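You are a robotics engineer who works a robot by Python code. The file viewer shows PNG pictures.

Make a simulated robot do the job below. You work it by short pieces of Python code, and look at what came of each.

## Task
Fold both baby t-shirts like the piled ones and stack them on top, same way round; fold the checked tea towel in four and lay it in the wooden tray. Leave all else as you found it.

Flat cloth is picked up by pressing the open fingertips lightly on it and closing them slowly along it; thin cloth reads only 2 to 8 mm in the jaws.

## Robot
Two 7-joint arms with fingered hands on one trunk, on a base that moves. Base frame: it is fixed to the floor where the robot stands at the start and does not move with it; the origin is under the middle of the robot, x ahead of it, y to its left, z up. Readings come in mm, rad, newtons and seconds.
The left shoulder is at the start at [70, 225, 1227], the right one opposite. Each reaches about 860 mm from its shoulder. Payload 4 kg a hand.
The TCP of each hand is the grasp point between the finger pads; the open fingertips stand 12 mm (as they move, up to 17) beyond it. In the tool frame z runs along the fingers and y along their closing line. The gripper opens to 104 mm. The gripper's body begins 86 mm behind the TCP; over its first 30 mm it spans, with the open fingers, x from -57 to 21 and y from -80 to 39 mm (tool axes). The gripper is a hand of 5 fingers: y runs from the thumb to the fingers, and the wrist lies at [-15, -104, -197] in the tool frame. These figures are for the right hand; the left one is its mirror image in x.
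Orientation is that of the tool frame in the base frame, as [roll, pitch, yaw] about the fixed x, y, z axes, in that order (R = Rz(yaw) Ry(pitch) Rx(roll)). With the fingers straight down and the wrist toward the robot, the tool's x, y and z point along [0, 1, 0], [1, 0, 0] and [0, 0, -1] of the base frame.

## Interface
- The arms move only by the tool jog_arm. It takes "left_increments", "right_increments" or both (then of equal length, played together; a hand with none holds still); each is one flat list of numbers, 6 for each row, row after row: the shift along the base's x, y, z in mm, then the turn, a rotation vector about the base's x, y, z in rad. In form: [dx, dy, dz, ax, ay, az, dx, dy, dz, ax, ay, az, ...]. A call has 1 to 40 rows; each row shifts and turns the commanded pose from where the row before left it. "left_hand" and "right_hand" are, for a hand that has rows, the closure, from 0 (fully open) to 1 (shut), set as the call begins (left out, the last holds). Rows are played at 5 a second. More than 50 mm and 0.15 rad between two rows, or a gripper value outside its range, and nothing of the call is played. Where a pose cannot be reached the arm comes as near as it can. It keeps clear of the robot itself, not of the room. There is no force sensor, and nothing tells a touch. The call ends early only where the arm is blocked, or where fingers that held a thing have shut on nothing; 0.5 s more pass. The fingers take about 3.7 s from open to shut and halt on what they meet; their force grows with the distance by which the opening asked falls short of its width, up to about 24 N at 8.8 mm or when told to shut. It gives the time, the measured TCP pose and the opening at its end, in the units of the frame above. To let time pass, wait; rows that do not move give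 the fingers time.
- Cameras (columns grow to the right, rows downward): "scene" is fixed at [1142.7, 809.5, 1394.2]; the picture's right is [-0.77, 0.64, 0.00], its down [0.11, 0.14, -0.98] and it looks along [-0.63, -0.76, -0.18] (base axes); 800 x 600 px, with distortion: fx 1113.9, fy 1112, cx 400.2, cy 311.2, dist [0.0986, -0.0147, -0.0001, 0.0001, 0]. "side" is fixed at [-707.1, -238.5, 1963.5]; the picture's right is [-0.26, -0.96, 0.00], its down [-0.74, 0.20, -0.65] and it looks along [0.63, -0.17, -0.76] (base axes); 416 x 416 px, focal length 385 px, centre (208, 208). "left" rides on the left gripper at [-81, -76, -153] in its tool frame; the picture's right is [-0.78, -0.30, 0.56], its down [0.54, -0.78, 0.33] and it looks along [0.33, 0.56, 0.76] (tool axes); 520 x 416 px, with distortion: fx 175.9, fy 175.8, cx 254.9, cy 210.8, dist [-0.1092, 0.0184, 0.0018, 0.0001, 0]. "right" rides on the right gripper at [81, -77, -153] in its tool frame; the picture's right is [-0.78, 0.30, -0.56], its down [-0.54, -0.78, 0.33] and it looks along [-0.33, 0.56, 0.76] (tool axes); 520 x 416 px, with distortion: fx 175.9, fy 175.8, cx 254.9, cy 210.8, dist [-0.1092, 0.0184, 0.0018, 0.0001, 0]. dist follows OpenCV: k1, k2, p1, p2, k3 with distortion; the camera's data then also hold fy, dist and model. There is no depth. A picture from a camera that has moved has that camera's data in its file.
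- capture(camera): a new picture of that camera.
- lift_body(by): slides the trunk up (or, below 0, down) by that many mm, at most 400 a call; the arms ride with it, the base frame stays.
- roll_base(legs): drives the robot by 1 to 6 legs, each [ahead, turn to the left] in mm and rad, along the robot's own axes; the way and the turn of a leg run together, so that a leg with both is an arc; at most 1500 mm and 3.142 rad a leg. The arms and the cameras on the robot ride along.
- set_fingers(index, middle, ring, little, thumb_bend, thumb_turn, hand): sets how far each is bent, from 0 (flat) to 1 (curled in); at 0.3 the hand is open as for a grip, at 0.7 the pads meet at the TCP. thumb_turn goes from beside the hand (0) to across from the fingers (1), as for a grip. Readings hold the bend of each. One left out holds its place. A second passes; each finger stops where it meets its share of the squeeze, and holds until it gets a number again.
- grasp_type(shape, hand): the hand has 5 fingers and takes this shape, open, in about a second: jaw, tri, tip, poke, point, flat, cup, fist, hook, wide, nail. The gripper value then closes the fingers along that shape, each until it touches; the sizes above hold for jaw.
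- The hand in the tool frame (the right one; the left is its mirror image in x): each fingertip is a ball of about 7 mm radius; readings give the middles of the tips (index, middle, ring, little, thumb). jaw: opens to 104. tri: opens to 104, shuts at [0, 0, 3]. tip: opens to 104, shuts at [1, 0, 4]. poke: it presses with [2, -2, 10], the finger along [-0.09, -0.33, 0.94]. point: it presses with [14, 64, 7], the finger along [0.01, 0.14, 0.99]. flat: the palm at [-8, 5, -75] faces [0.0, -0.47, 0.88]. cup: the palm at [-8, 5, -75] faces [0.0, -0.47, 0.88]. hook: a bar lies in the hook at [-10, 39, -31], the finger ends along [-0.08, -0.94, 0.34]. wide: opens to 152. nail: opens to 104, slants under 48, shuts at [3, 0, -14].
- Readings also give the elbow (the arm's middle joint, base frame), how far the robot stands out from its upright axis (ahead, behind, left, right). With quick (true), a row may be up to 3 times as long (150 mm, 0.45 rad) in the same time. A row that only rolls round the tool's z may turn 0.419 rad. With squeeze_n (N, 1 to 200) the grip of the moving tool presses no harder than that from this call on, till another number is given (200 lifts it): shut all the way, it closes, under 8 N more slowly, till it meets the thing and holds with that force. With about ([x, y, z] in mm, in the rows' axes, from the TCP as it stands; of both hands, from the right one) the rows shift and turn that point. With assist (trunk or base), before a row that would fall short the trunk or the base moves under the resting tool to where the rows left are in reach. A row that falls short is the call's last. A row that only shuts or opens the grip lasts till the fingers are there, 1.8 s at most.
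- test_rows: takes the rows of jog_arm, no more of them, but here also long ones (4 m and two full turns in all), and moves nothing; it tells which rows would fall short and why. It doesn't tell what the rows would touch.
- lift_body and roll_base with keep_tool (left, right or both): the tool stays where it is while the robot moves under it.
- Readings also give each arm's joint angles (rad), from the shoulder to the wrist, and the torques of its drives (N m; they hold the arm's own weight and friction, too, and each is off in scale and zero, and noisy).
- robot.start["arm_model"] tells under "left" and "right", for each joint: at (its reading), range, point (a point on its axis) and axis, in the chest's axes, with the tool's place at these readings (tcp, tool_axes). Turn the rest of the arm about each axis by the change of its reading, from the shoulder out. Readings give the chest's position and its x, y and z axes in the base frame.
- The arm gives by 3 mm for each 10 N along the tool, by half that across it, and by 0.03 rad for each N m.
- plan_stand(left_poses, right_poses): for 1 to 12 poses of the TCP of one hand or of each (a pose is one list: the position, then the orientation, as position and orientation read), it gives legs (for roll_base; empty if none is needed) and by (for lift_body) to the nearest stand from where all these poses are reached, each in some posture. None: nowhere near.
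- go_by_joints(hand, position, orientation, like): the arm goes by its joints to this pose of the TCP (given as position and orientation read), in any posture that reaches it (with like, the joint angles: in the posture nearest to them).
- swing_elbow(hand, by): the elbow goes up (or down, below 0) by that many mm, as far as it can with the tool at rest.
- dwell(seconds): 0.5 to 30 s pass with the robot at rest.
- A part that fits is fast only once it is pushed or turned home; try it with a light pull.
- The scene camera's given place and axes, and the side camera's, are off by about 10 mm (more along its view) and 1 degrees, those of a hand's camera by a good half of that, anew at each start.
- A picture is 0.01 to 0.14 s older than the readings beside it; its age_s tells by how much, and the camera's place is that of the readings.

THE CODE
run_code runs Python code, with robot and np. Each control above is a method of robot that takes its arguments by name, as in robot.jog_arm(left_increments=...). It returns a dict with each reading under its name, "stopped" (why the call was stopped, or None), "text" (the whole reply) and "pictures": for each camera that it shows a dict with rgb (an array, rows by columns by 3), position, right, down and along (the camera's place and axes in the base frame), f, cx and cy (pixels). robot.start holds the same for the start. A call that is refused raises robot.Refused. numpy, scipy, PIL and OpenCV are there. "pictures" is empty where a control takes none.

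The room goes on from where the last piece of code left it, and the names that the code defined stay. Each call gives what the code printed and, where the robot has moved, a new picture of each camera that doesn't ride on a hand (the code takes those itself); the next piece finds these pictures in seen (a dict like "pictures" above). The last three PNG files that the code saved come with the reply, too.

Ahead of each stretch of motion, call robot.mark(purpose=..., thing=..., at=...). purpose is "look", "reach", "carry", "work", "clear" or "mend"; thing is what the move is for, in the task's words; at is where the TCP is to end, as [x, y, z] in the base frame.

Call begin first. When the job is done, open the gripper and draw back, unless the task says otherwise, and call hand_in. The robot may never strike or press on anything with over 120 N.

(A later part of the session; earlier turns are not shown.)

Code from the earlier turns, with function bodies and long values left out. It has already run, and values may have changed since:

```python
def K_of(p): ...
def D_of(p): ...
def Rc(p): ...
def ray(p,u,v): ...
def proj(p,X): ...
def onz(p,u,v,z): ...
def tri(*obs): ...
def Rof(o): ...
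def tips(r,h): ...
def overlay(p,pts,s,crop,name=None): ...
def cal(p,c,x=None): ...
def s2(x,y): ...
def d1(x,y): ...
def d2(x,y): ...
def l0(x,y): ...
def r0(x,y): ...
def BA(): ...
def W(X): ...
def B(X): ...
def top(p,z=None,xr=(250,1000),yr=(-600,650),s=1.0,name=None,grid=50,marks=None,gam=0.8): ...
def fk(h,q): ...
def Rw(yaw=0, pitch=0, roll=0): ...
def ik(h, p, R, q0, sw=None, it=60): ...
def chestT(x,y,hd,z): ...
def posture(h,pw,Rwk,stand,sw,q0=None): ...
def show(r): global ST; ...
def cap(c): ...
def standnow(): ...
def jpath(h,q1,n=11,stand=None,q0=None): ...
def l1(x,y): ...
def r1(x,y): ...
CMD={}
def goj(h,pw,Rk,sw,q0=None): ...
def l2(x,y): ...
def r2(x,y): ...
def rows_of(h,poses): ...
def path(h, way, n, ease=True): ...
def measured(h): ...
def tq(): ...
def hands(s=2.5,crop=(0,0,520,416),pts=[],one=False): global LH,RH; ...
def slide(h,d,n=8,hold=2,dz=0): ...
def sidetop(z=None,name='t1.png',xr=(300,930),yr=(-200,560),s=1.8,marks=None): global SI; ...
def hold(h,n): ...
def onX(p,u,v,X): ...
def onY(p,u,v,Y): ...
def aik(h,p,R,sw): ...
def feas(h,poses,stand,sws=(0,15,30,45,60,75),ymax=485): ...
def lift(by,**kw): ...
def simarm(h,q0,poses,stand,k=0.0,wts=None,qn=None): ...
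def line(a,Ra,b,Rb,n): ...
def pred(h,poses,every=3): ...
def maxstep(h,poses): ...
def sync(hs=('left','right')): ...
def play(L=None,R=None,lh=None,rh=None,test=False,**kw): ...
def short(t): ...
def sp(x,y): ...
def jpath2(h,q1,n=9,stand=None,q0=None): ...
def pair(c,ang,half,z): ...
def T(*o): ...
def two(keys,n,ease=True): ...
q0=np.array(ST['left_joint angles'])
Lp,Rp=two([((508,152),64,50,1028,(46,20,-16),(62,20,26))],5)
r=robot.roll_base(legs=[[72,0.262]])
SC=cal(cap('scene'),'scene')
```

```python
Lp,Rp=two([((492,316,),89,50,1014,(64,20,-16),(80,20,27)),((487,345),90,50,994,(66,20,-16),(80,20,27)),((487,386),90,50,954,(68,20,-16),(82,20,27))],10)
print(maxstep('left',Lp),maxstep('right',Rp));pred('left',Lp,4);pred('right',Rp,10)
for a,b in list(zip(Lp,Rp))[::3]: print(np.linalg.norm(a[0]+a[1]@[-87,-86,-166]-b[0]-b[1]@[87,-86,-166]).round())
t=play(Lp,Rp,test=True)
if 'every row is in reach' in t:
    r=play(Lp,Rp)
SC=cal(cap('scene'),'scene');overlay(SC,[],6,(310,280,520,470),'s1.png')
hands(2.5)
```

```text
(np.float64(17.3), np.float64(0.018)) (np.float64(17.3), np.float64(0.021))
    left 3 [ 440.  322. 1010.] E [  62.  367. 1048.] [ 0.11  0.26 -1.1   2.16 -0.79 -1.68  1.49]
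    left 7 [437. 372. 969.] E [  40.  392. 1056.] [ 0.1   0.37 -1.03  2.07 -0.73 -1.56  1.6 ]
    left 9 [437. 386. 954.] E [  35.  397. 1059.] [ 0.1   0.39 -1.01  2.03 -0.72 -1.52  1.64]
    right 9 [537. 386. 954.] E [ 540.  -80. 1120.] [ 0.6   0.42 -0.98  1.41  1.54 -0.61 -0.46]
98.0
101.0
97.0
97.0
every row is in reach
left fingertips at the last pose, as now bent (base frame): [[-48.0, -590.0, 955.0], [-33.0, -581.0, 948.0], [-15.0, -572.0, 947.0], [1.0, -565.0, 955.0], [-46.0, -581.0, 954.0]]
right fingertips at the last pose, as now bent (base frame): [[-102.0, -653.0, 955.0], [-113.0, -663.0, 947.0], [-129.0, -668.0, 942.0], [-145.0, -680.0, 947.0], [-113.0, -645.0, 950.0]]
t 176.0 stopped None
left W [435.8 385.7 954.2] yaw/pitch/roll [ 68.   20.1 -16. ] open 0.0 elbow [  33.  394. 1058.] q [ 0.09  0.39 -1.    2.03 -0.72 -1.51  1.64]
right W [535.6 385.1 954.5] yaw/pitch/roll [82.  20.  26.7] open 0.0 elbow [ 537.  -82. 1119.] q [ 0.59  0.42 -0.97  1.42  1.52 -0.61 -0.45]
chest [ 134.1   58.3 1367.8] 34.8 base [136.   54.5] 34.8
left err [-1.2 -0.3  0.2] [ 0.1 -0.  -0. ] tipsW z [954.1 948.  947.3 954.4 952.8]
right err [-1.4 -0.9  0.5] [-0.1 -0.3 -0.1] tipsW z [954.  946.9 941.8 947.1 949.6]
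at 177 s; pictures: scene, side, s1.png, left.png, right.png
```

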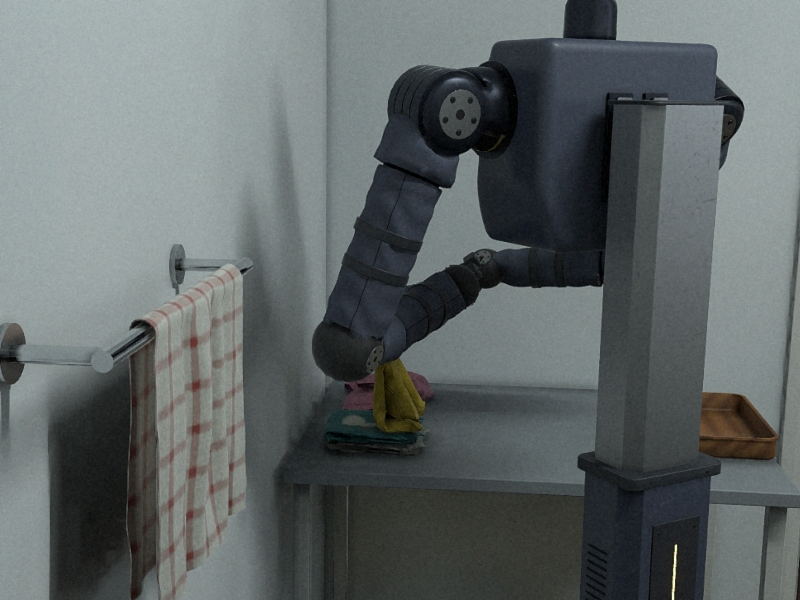

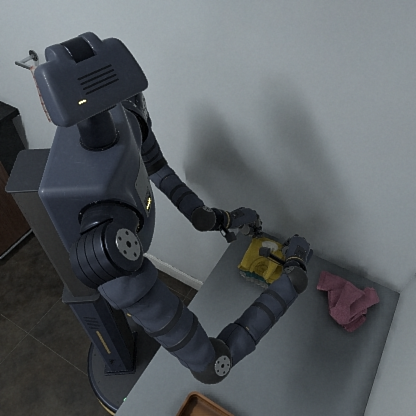

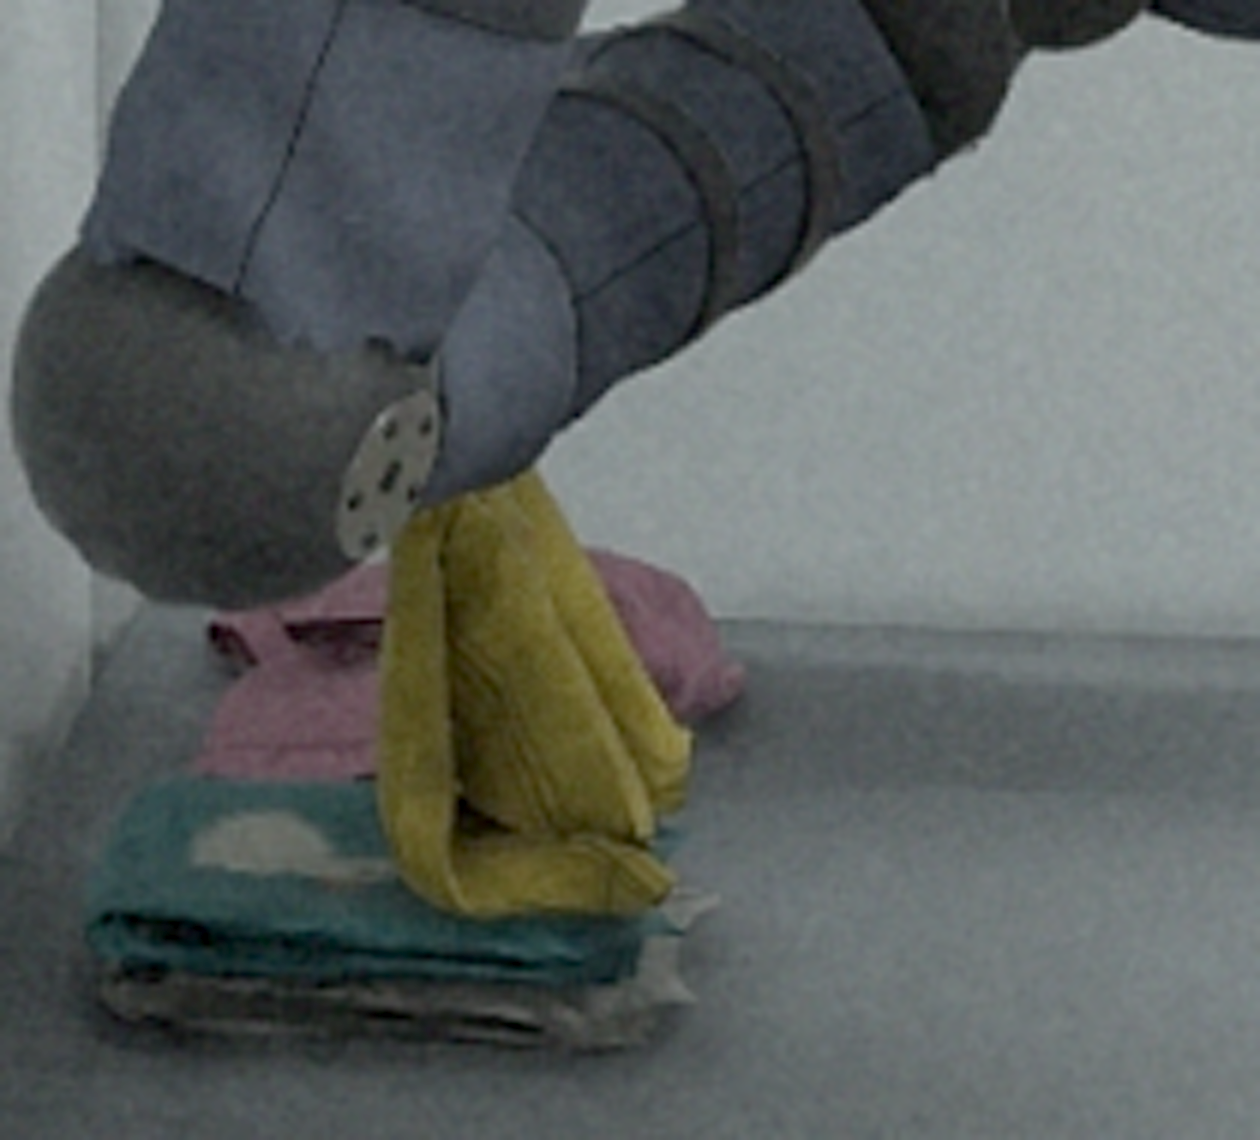

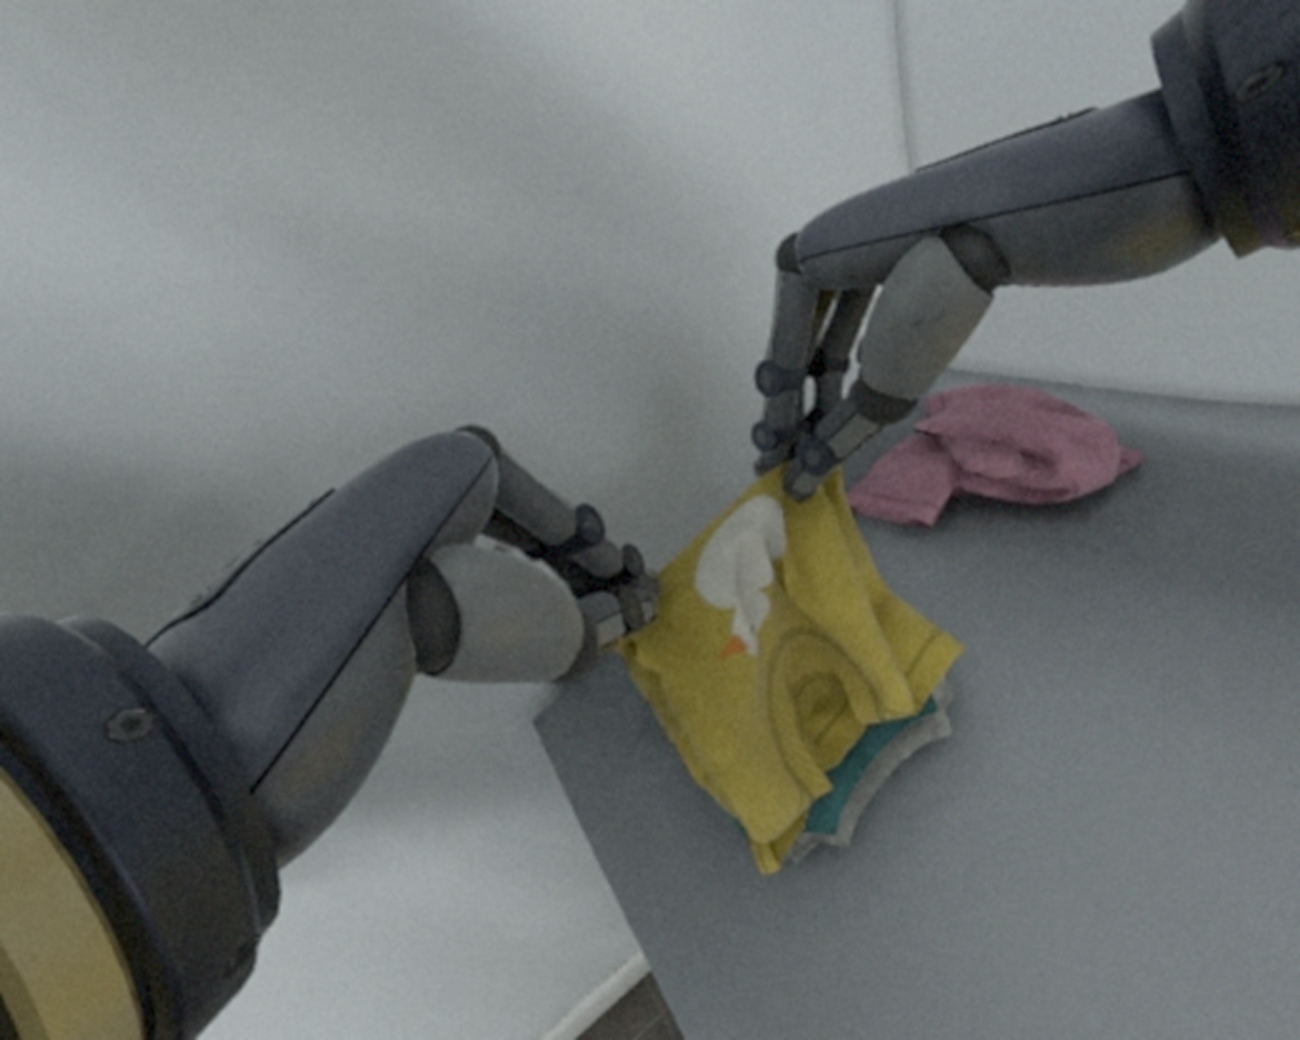

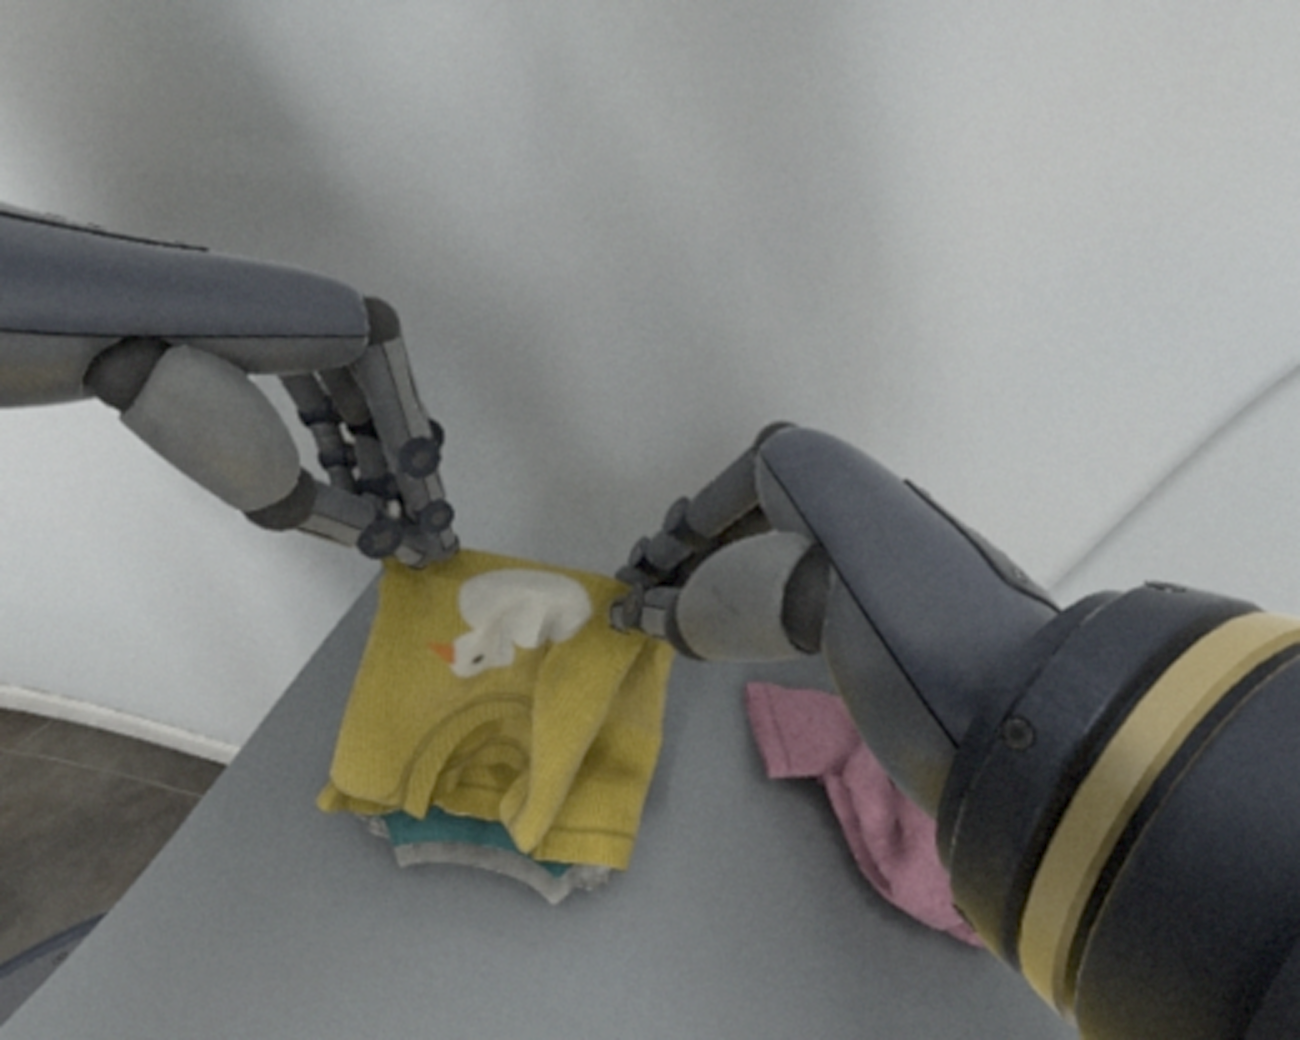

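```python
print(T((LH,962/2.5,648/2.5),(RH,627/2.5,868/2.5)),T((LH,768/2.5,873/2.5),(RH,320/2.5,803/2.5)))
Lp,Rp=two([((487,432,),90,50,912,(68,20,-16),(80,20,27)),((487,470),90,50,868,(68,20,-16),(78,20,26)),((487,478),90,50,850,(68,20,-16),(78,20,26))],9)
print(maxstep('left',Lp),maxstep('right',Rp));pred('left',Lp,4);pred('right',Rp,10)
t=play(Lp,Rp,test=True)
if 'every row is in reach' in t:
    r=play(Lp,Rp)
SC=cal(cap('scene'),'scene');overlay(SC,[],7,(300,340,470,470),'s1.png')
hands(2.5)
```

```text
(array([567.7, 320.8, 825.2]), [0.0, 0.0]) (array([410.9, 316.6, 827.8]), [0.6, 0.6])
(np.float64(19.7), np.float64(0.0)) (np.float64(19.7), np.float64(0.014))
    left 3 [437. 431. 913.] E [  22.  415. 1068.] [ 0.1   0.46 -0.95  1.91 -0.67 -1.35  1.73]
    left 7 [437. 474. 859.] E [  21.  426. 1073.] [ 0.12  0.49 -0.93  1.71 -0.67 -1.17  1.85]
    left 8 [437. 478. 850.] E [  22.  426. 1073.] [ 0.12  0.49 -0.93  1.67 -0.68 -1.14  1.88]
    right 8 [537. 478. 850.] E [ 475.   57. 1113.] [ 0.65 -0.04 -0.81  0.62  1.76 -0.58 -1.09]
every row is in reach
left fingertips at the last pose, as now bent (base frame): [[17.0, -655.0, 851.0], [32.0, -647.0, 844.0], [49.0, -638.0, 843.0], [65.0, -630.0, 851.0], [19.0, -647.0, 850.0]]
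right fingertips at the last pose, as now bent (base frame): [[-37.0, -719.0, 850.0], [-50.0, -728.0, 843.0], [-66.0, -732.0, 839.0], [-83.0, -743.0, 844.0], [-48.0, -711.0, 846.0]]
t 178.9 stopped None
left W [435.5 477.2 850. ] yaw/pitch/roll [ 67.9  20.1 -16. ] open 0.0 elbow [  21.  427. 1073.] q [ 0.12  0.49 -0.94  1.67 -0.68 -1.14  1.88]
right W [535.2 476.9 850.2] yaw/pitch/roll [78.2 20.1 25.9] open 0.0 elbow [ 478.   54. 1113.] q [ 0.65 -0.03 -0.85  0.64  1.79 -0.56 -1.09]
chest [ 134.1   58.3 1367.9] 34.8 base [135.9  54.4] 34.8
left err [-1.5 -0.8  0. ] [ 0.1 -0.  -0.1] tipsW z [849.9 843.8 843.1 850.2 848.6]
right err [-1.8 -1.1  0.2] [ 0.1 -0.1  0.2] tipsW z [849.7 842.7 837.8 843.4 845.3]
at 179 s; pictures: scene, side, s1.png, left.png, right.png
```

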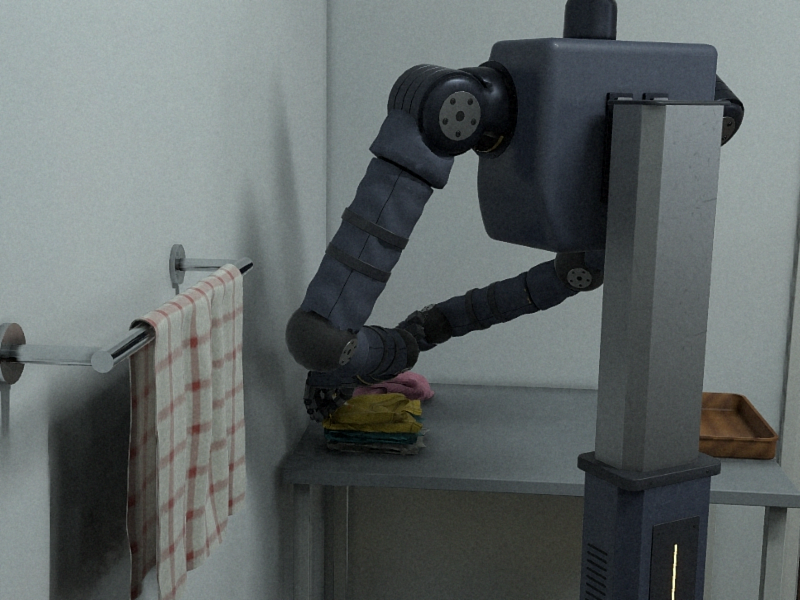

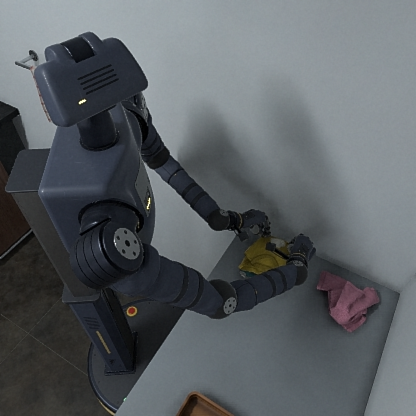

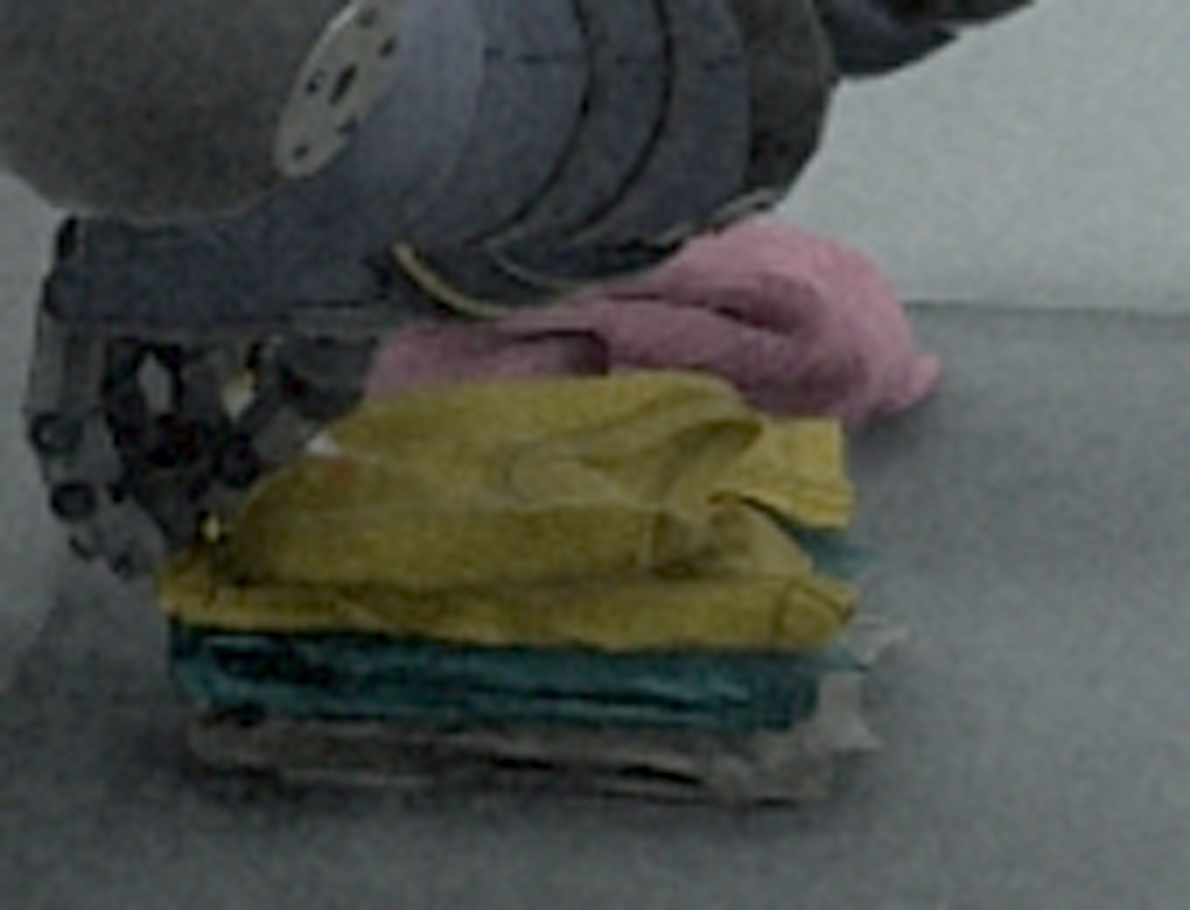

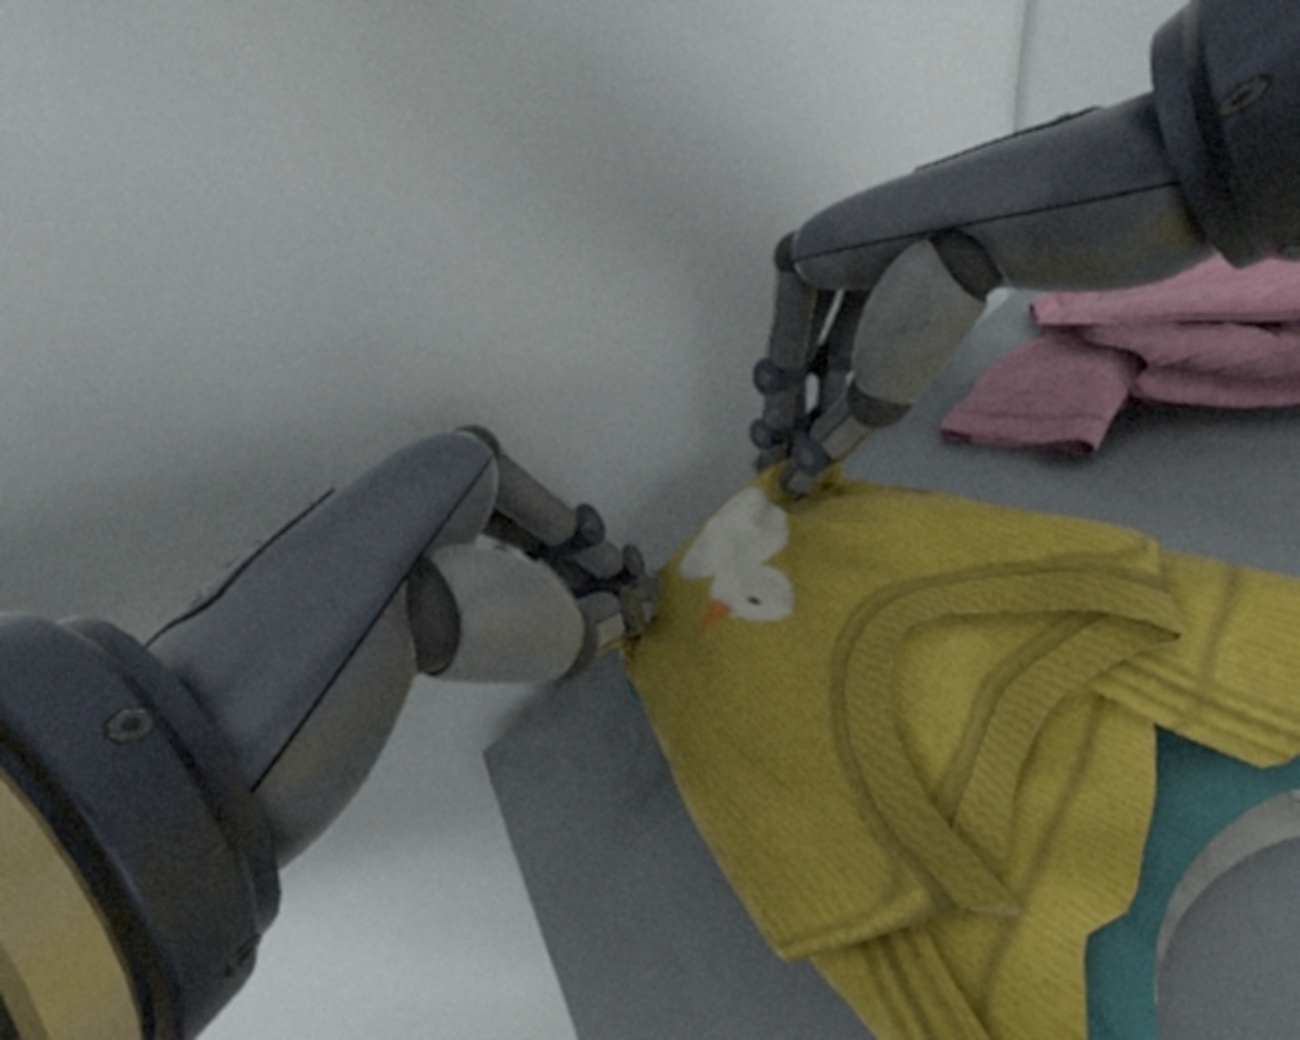

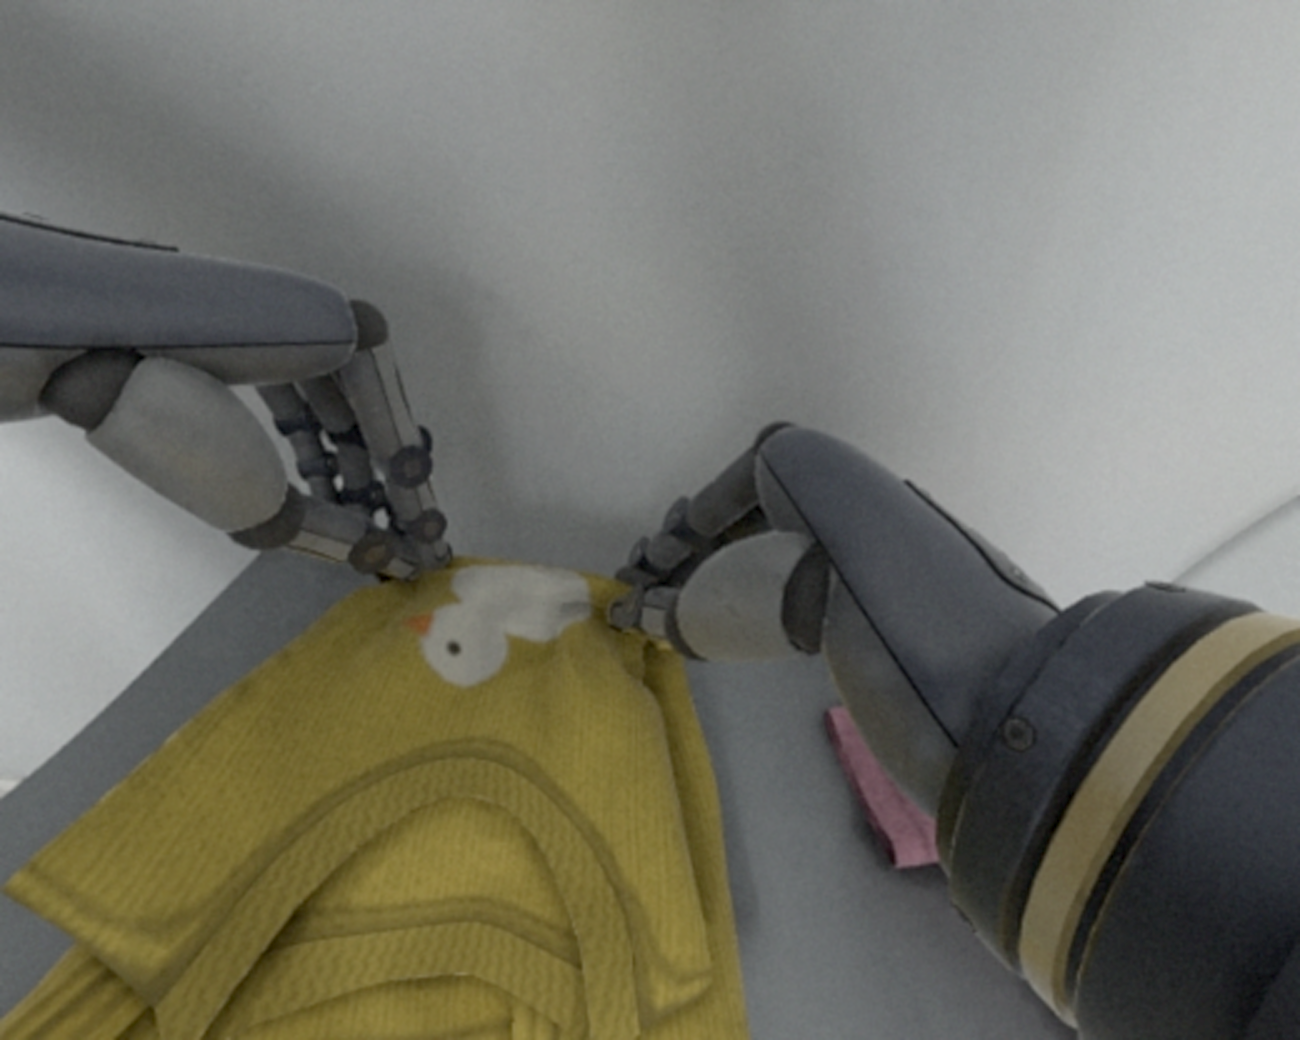

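```python
Lp,Rp=two([((488,468,),90,50,862,(68,18,-16),(78,18,26)),((489,450),90,50,862,(68,15,-16),(78,15,26))],6)
r=play(Lp,Rp)
SC=cal(cap('scene'),'scene');overlay(SC,[],7,(300,340,470,470),'s1.png')
hands(2.5)
```

```text
t 181.0 stopped None
left W [438.2 448.9 862.6] yaw/pitch/roll [ 67.9  14.9 -16. ] open 0.0 elbow [  25.  420. 1070.] q [ 0.12  0.47 -0.92  1.76 -0.57 -1.21  1.79]
right W [537.8 449.3 862.5] yaw/pitch/roll [78.1 15.  25.6] open 0.0 elbow [ 505.   14. 1113.] q [ 0.66  0.12 -1.02  0.88  1.62 -0.53 -0.69]
chest [ 134.    58.  1367.8] 34.8 base [135.9  54.4] 34.8
left err [-0.8 -1.1  0.6] [-0.1  0.  -0.1] tipsW z [861.9 856.1 855.5 862.6 861.2]
right err [-1.2 -0.7  0.5] [-0.1 -0.4 -0. ] tipsW z [861.1 854.3 849.9 855.5 857.9]
at 181 s; pictures: scene, side, s1.png, left.png, right.png
```

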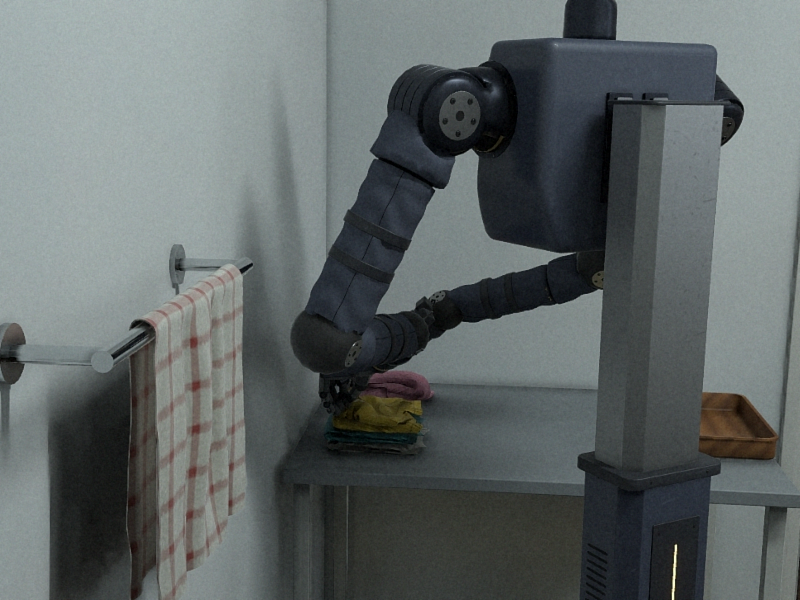

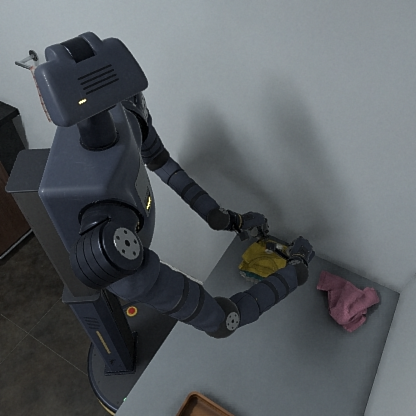

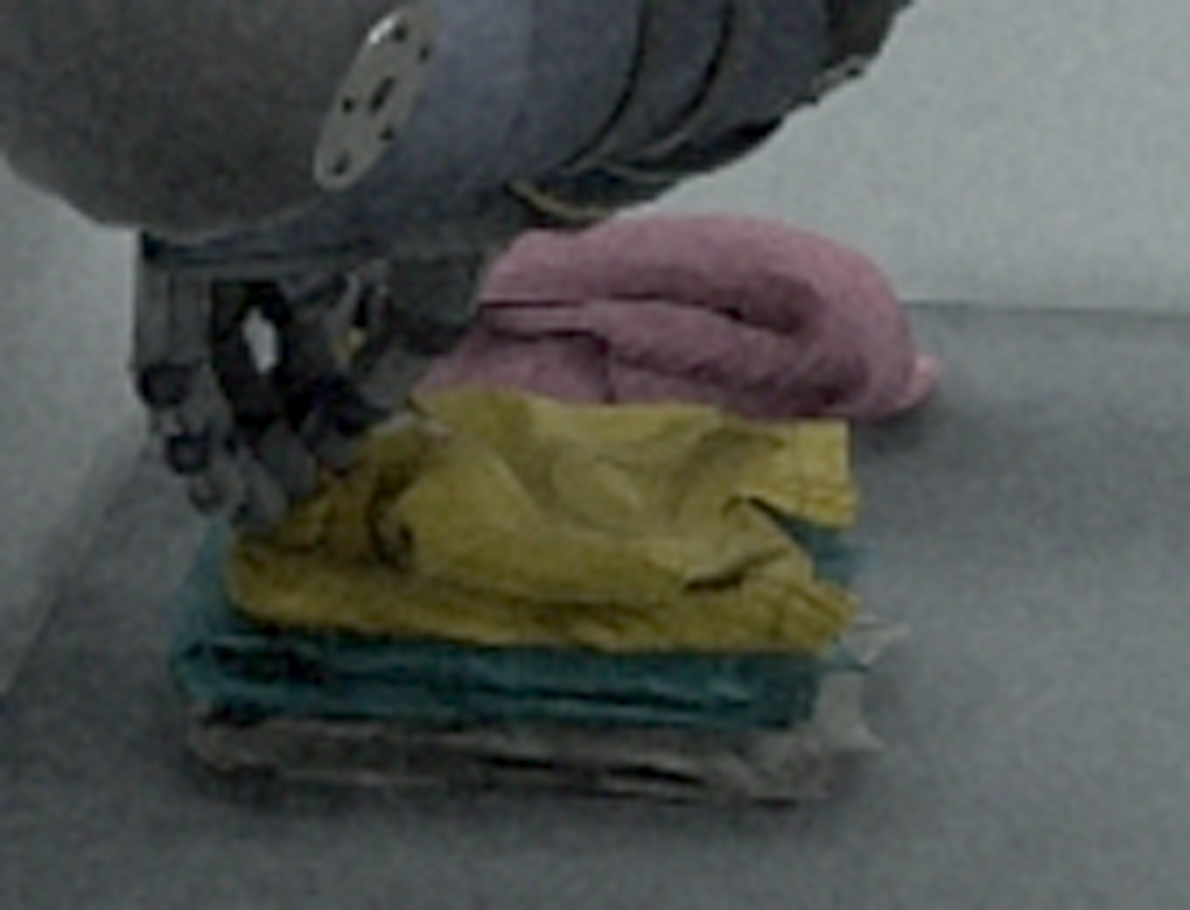

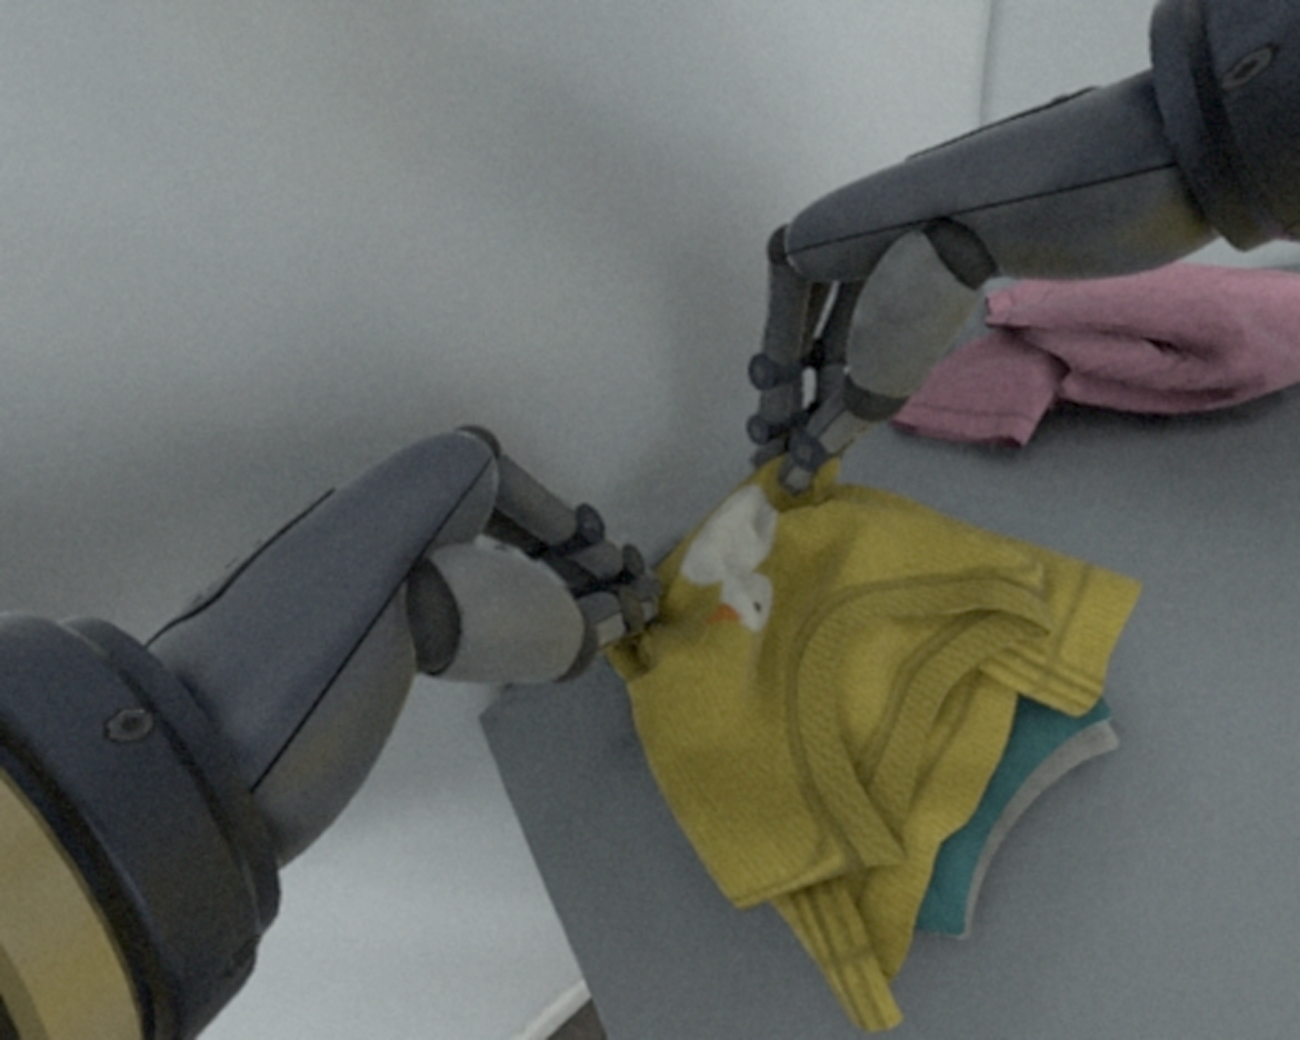

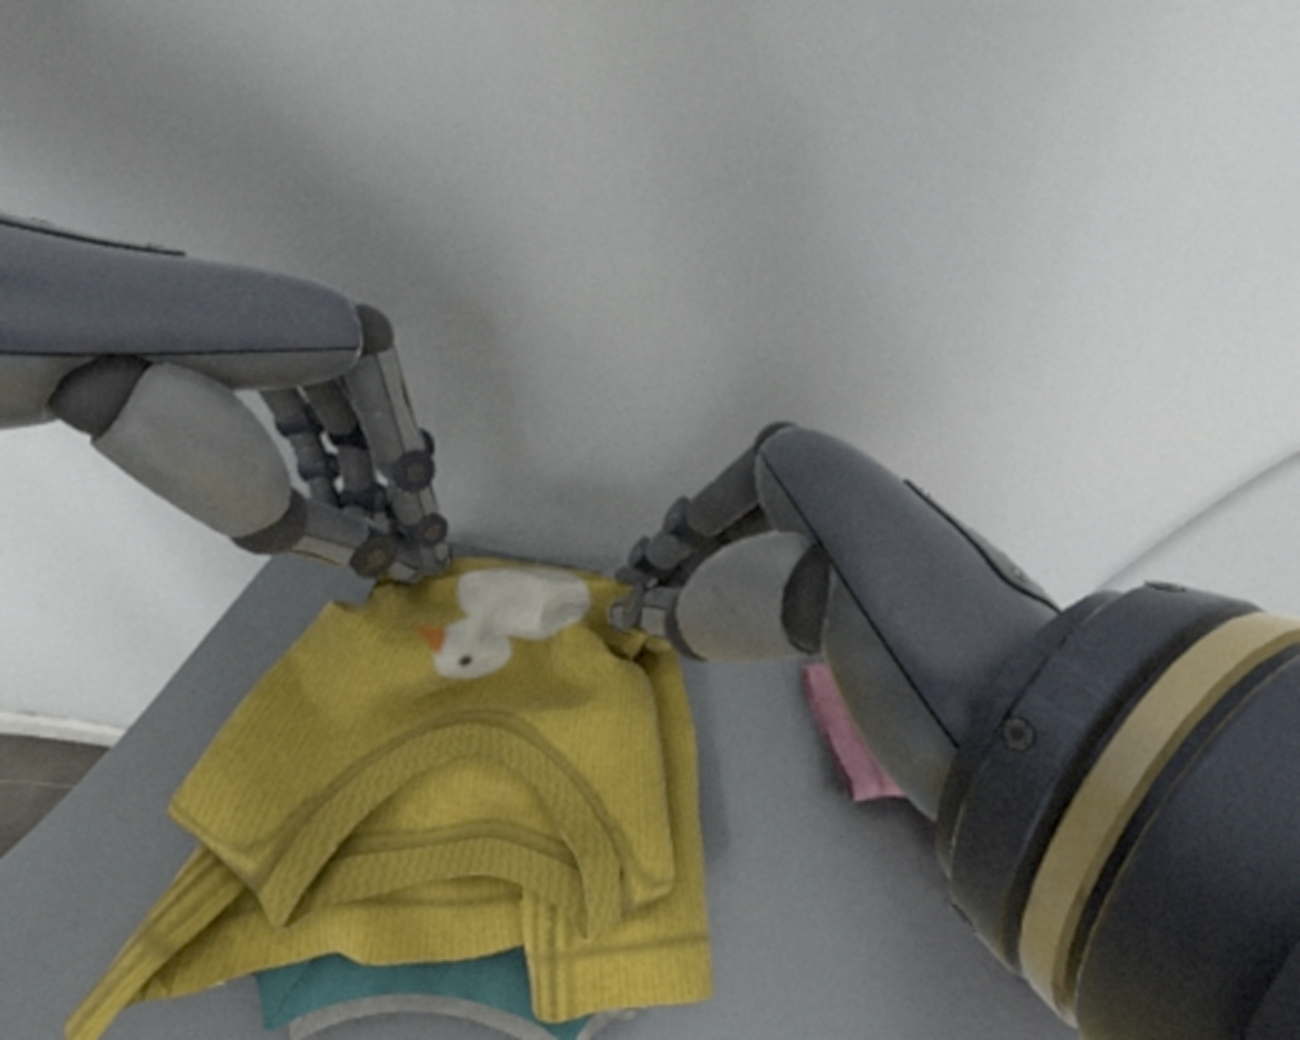

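```python
robot.mark(purpose='clear',thing='yellow baby t-shirt',at=B([435,420,940]).tolist())
Lp=[CMD['left']]*2;Rp=[CMD['right']]*2
r=play(Lp,Rp,lh=0.68,rh=0.68)
Lp=path('left',[((436,452,900),Rw(68,15,-16)),((420,425,935),Rw(62,15,-14))],6);Rp=path('right',[((542,452,900),Rw(78,15,26)),((570,410,935),Rw(72,10,18))],6)
r=play(Lp,Rp)
SC=cal(cap('scene'),'scene');overlay(SC,[],7,(300,340,470,470),'s1.png')
hands(2.5)
```

```text
t 182.7 stopped None
left W [438.  449.2 862.5] yaw/pitch/roll [ 67.9  14.9 -16. ] open 33.6 elbow [  24.  421. 1070.] q [ 0.12  0.47 -0.92  1.76 -0.57 -1.21  1.79]
right W [538.  449.5 862.5] yaw/pitch/roll [78.1 15.  25.6] open 33.6 elbow [ 504.   15. 1113.] q [ 0.66  0.12 -1.01  0.88  1.62 -0.53 -0.69]
chest [ 134.1   58.2 1367.8] 34.8 base [135.9  54.4] 34.8
left err [-1.  -0.8  0.5] [-0.1  0.  -0.1] tipsW z [865.9 861.  859.8 867.8 853.8]
right err [-1.  -0.5  0.5] [-0.1 -0.4 -0. ] tipsW z [868.7 860.9 858.1 863.  853.4]
t 184.6 stopped None
left W [418.7 424.  935.3] yaw/pitch/roll [ 61.8  15.  -13.9] open 33.6 elbow [   6.  440. 1082.] q [ 0.11  0.56 -0.93  2.07 -0.48 -1.37  1.6 ]
right W [569.5 408.9 935.3] yaw/pitch/roll [72.1 10.  17.9] open 33.6 elbow [ 559.  -47. 1143.] q [ 0.75  0.38 -1.16  1.38  0.96 -0.6   0.24]
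chest [ 134.3   58.4 1367.4] 34.8 base [135.9  54.4] 34.8
left err [-1.3 -1.   0.3] [ 0.1  0.1 -0.1] tipsW z [938.5 934.2 933.6 942.3 926.5]
right err [-0.5 -1.1  0.3] [-0.  -0.1  0.1] tipsW z [938.5 932.6 932.1 939.1 928.1]
at 185 s; pictures: scene, side, s1.png, left.png, right.png
```

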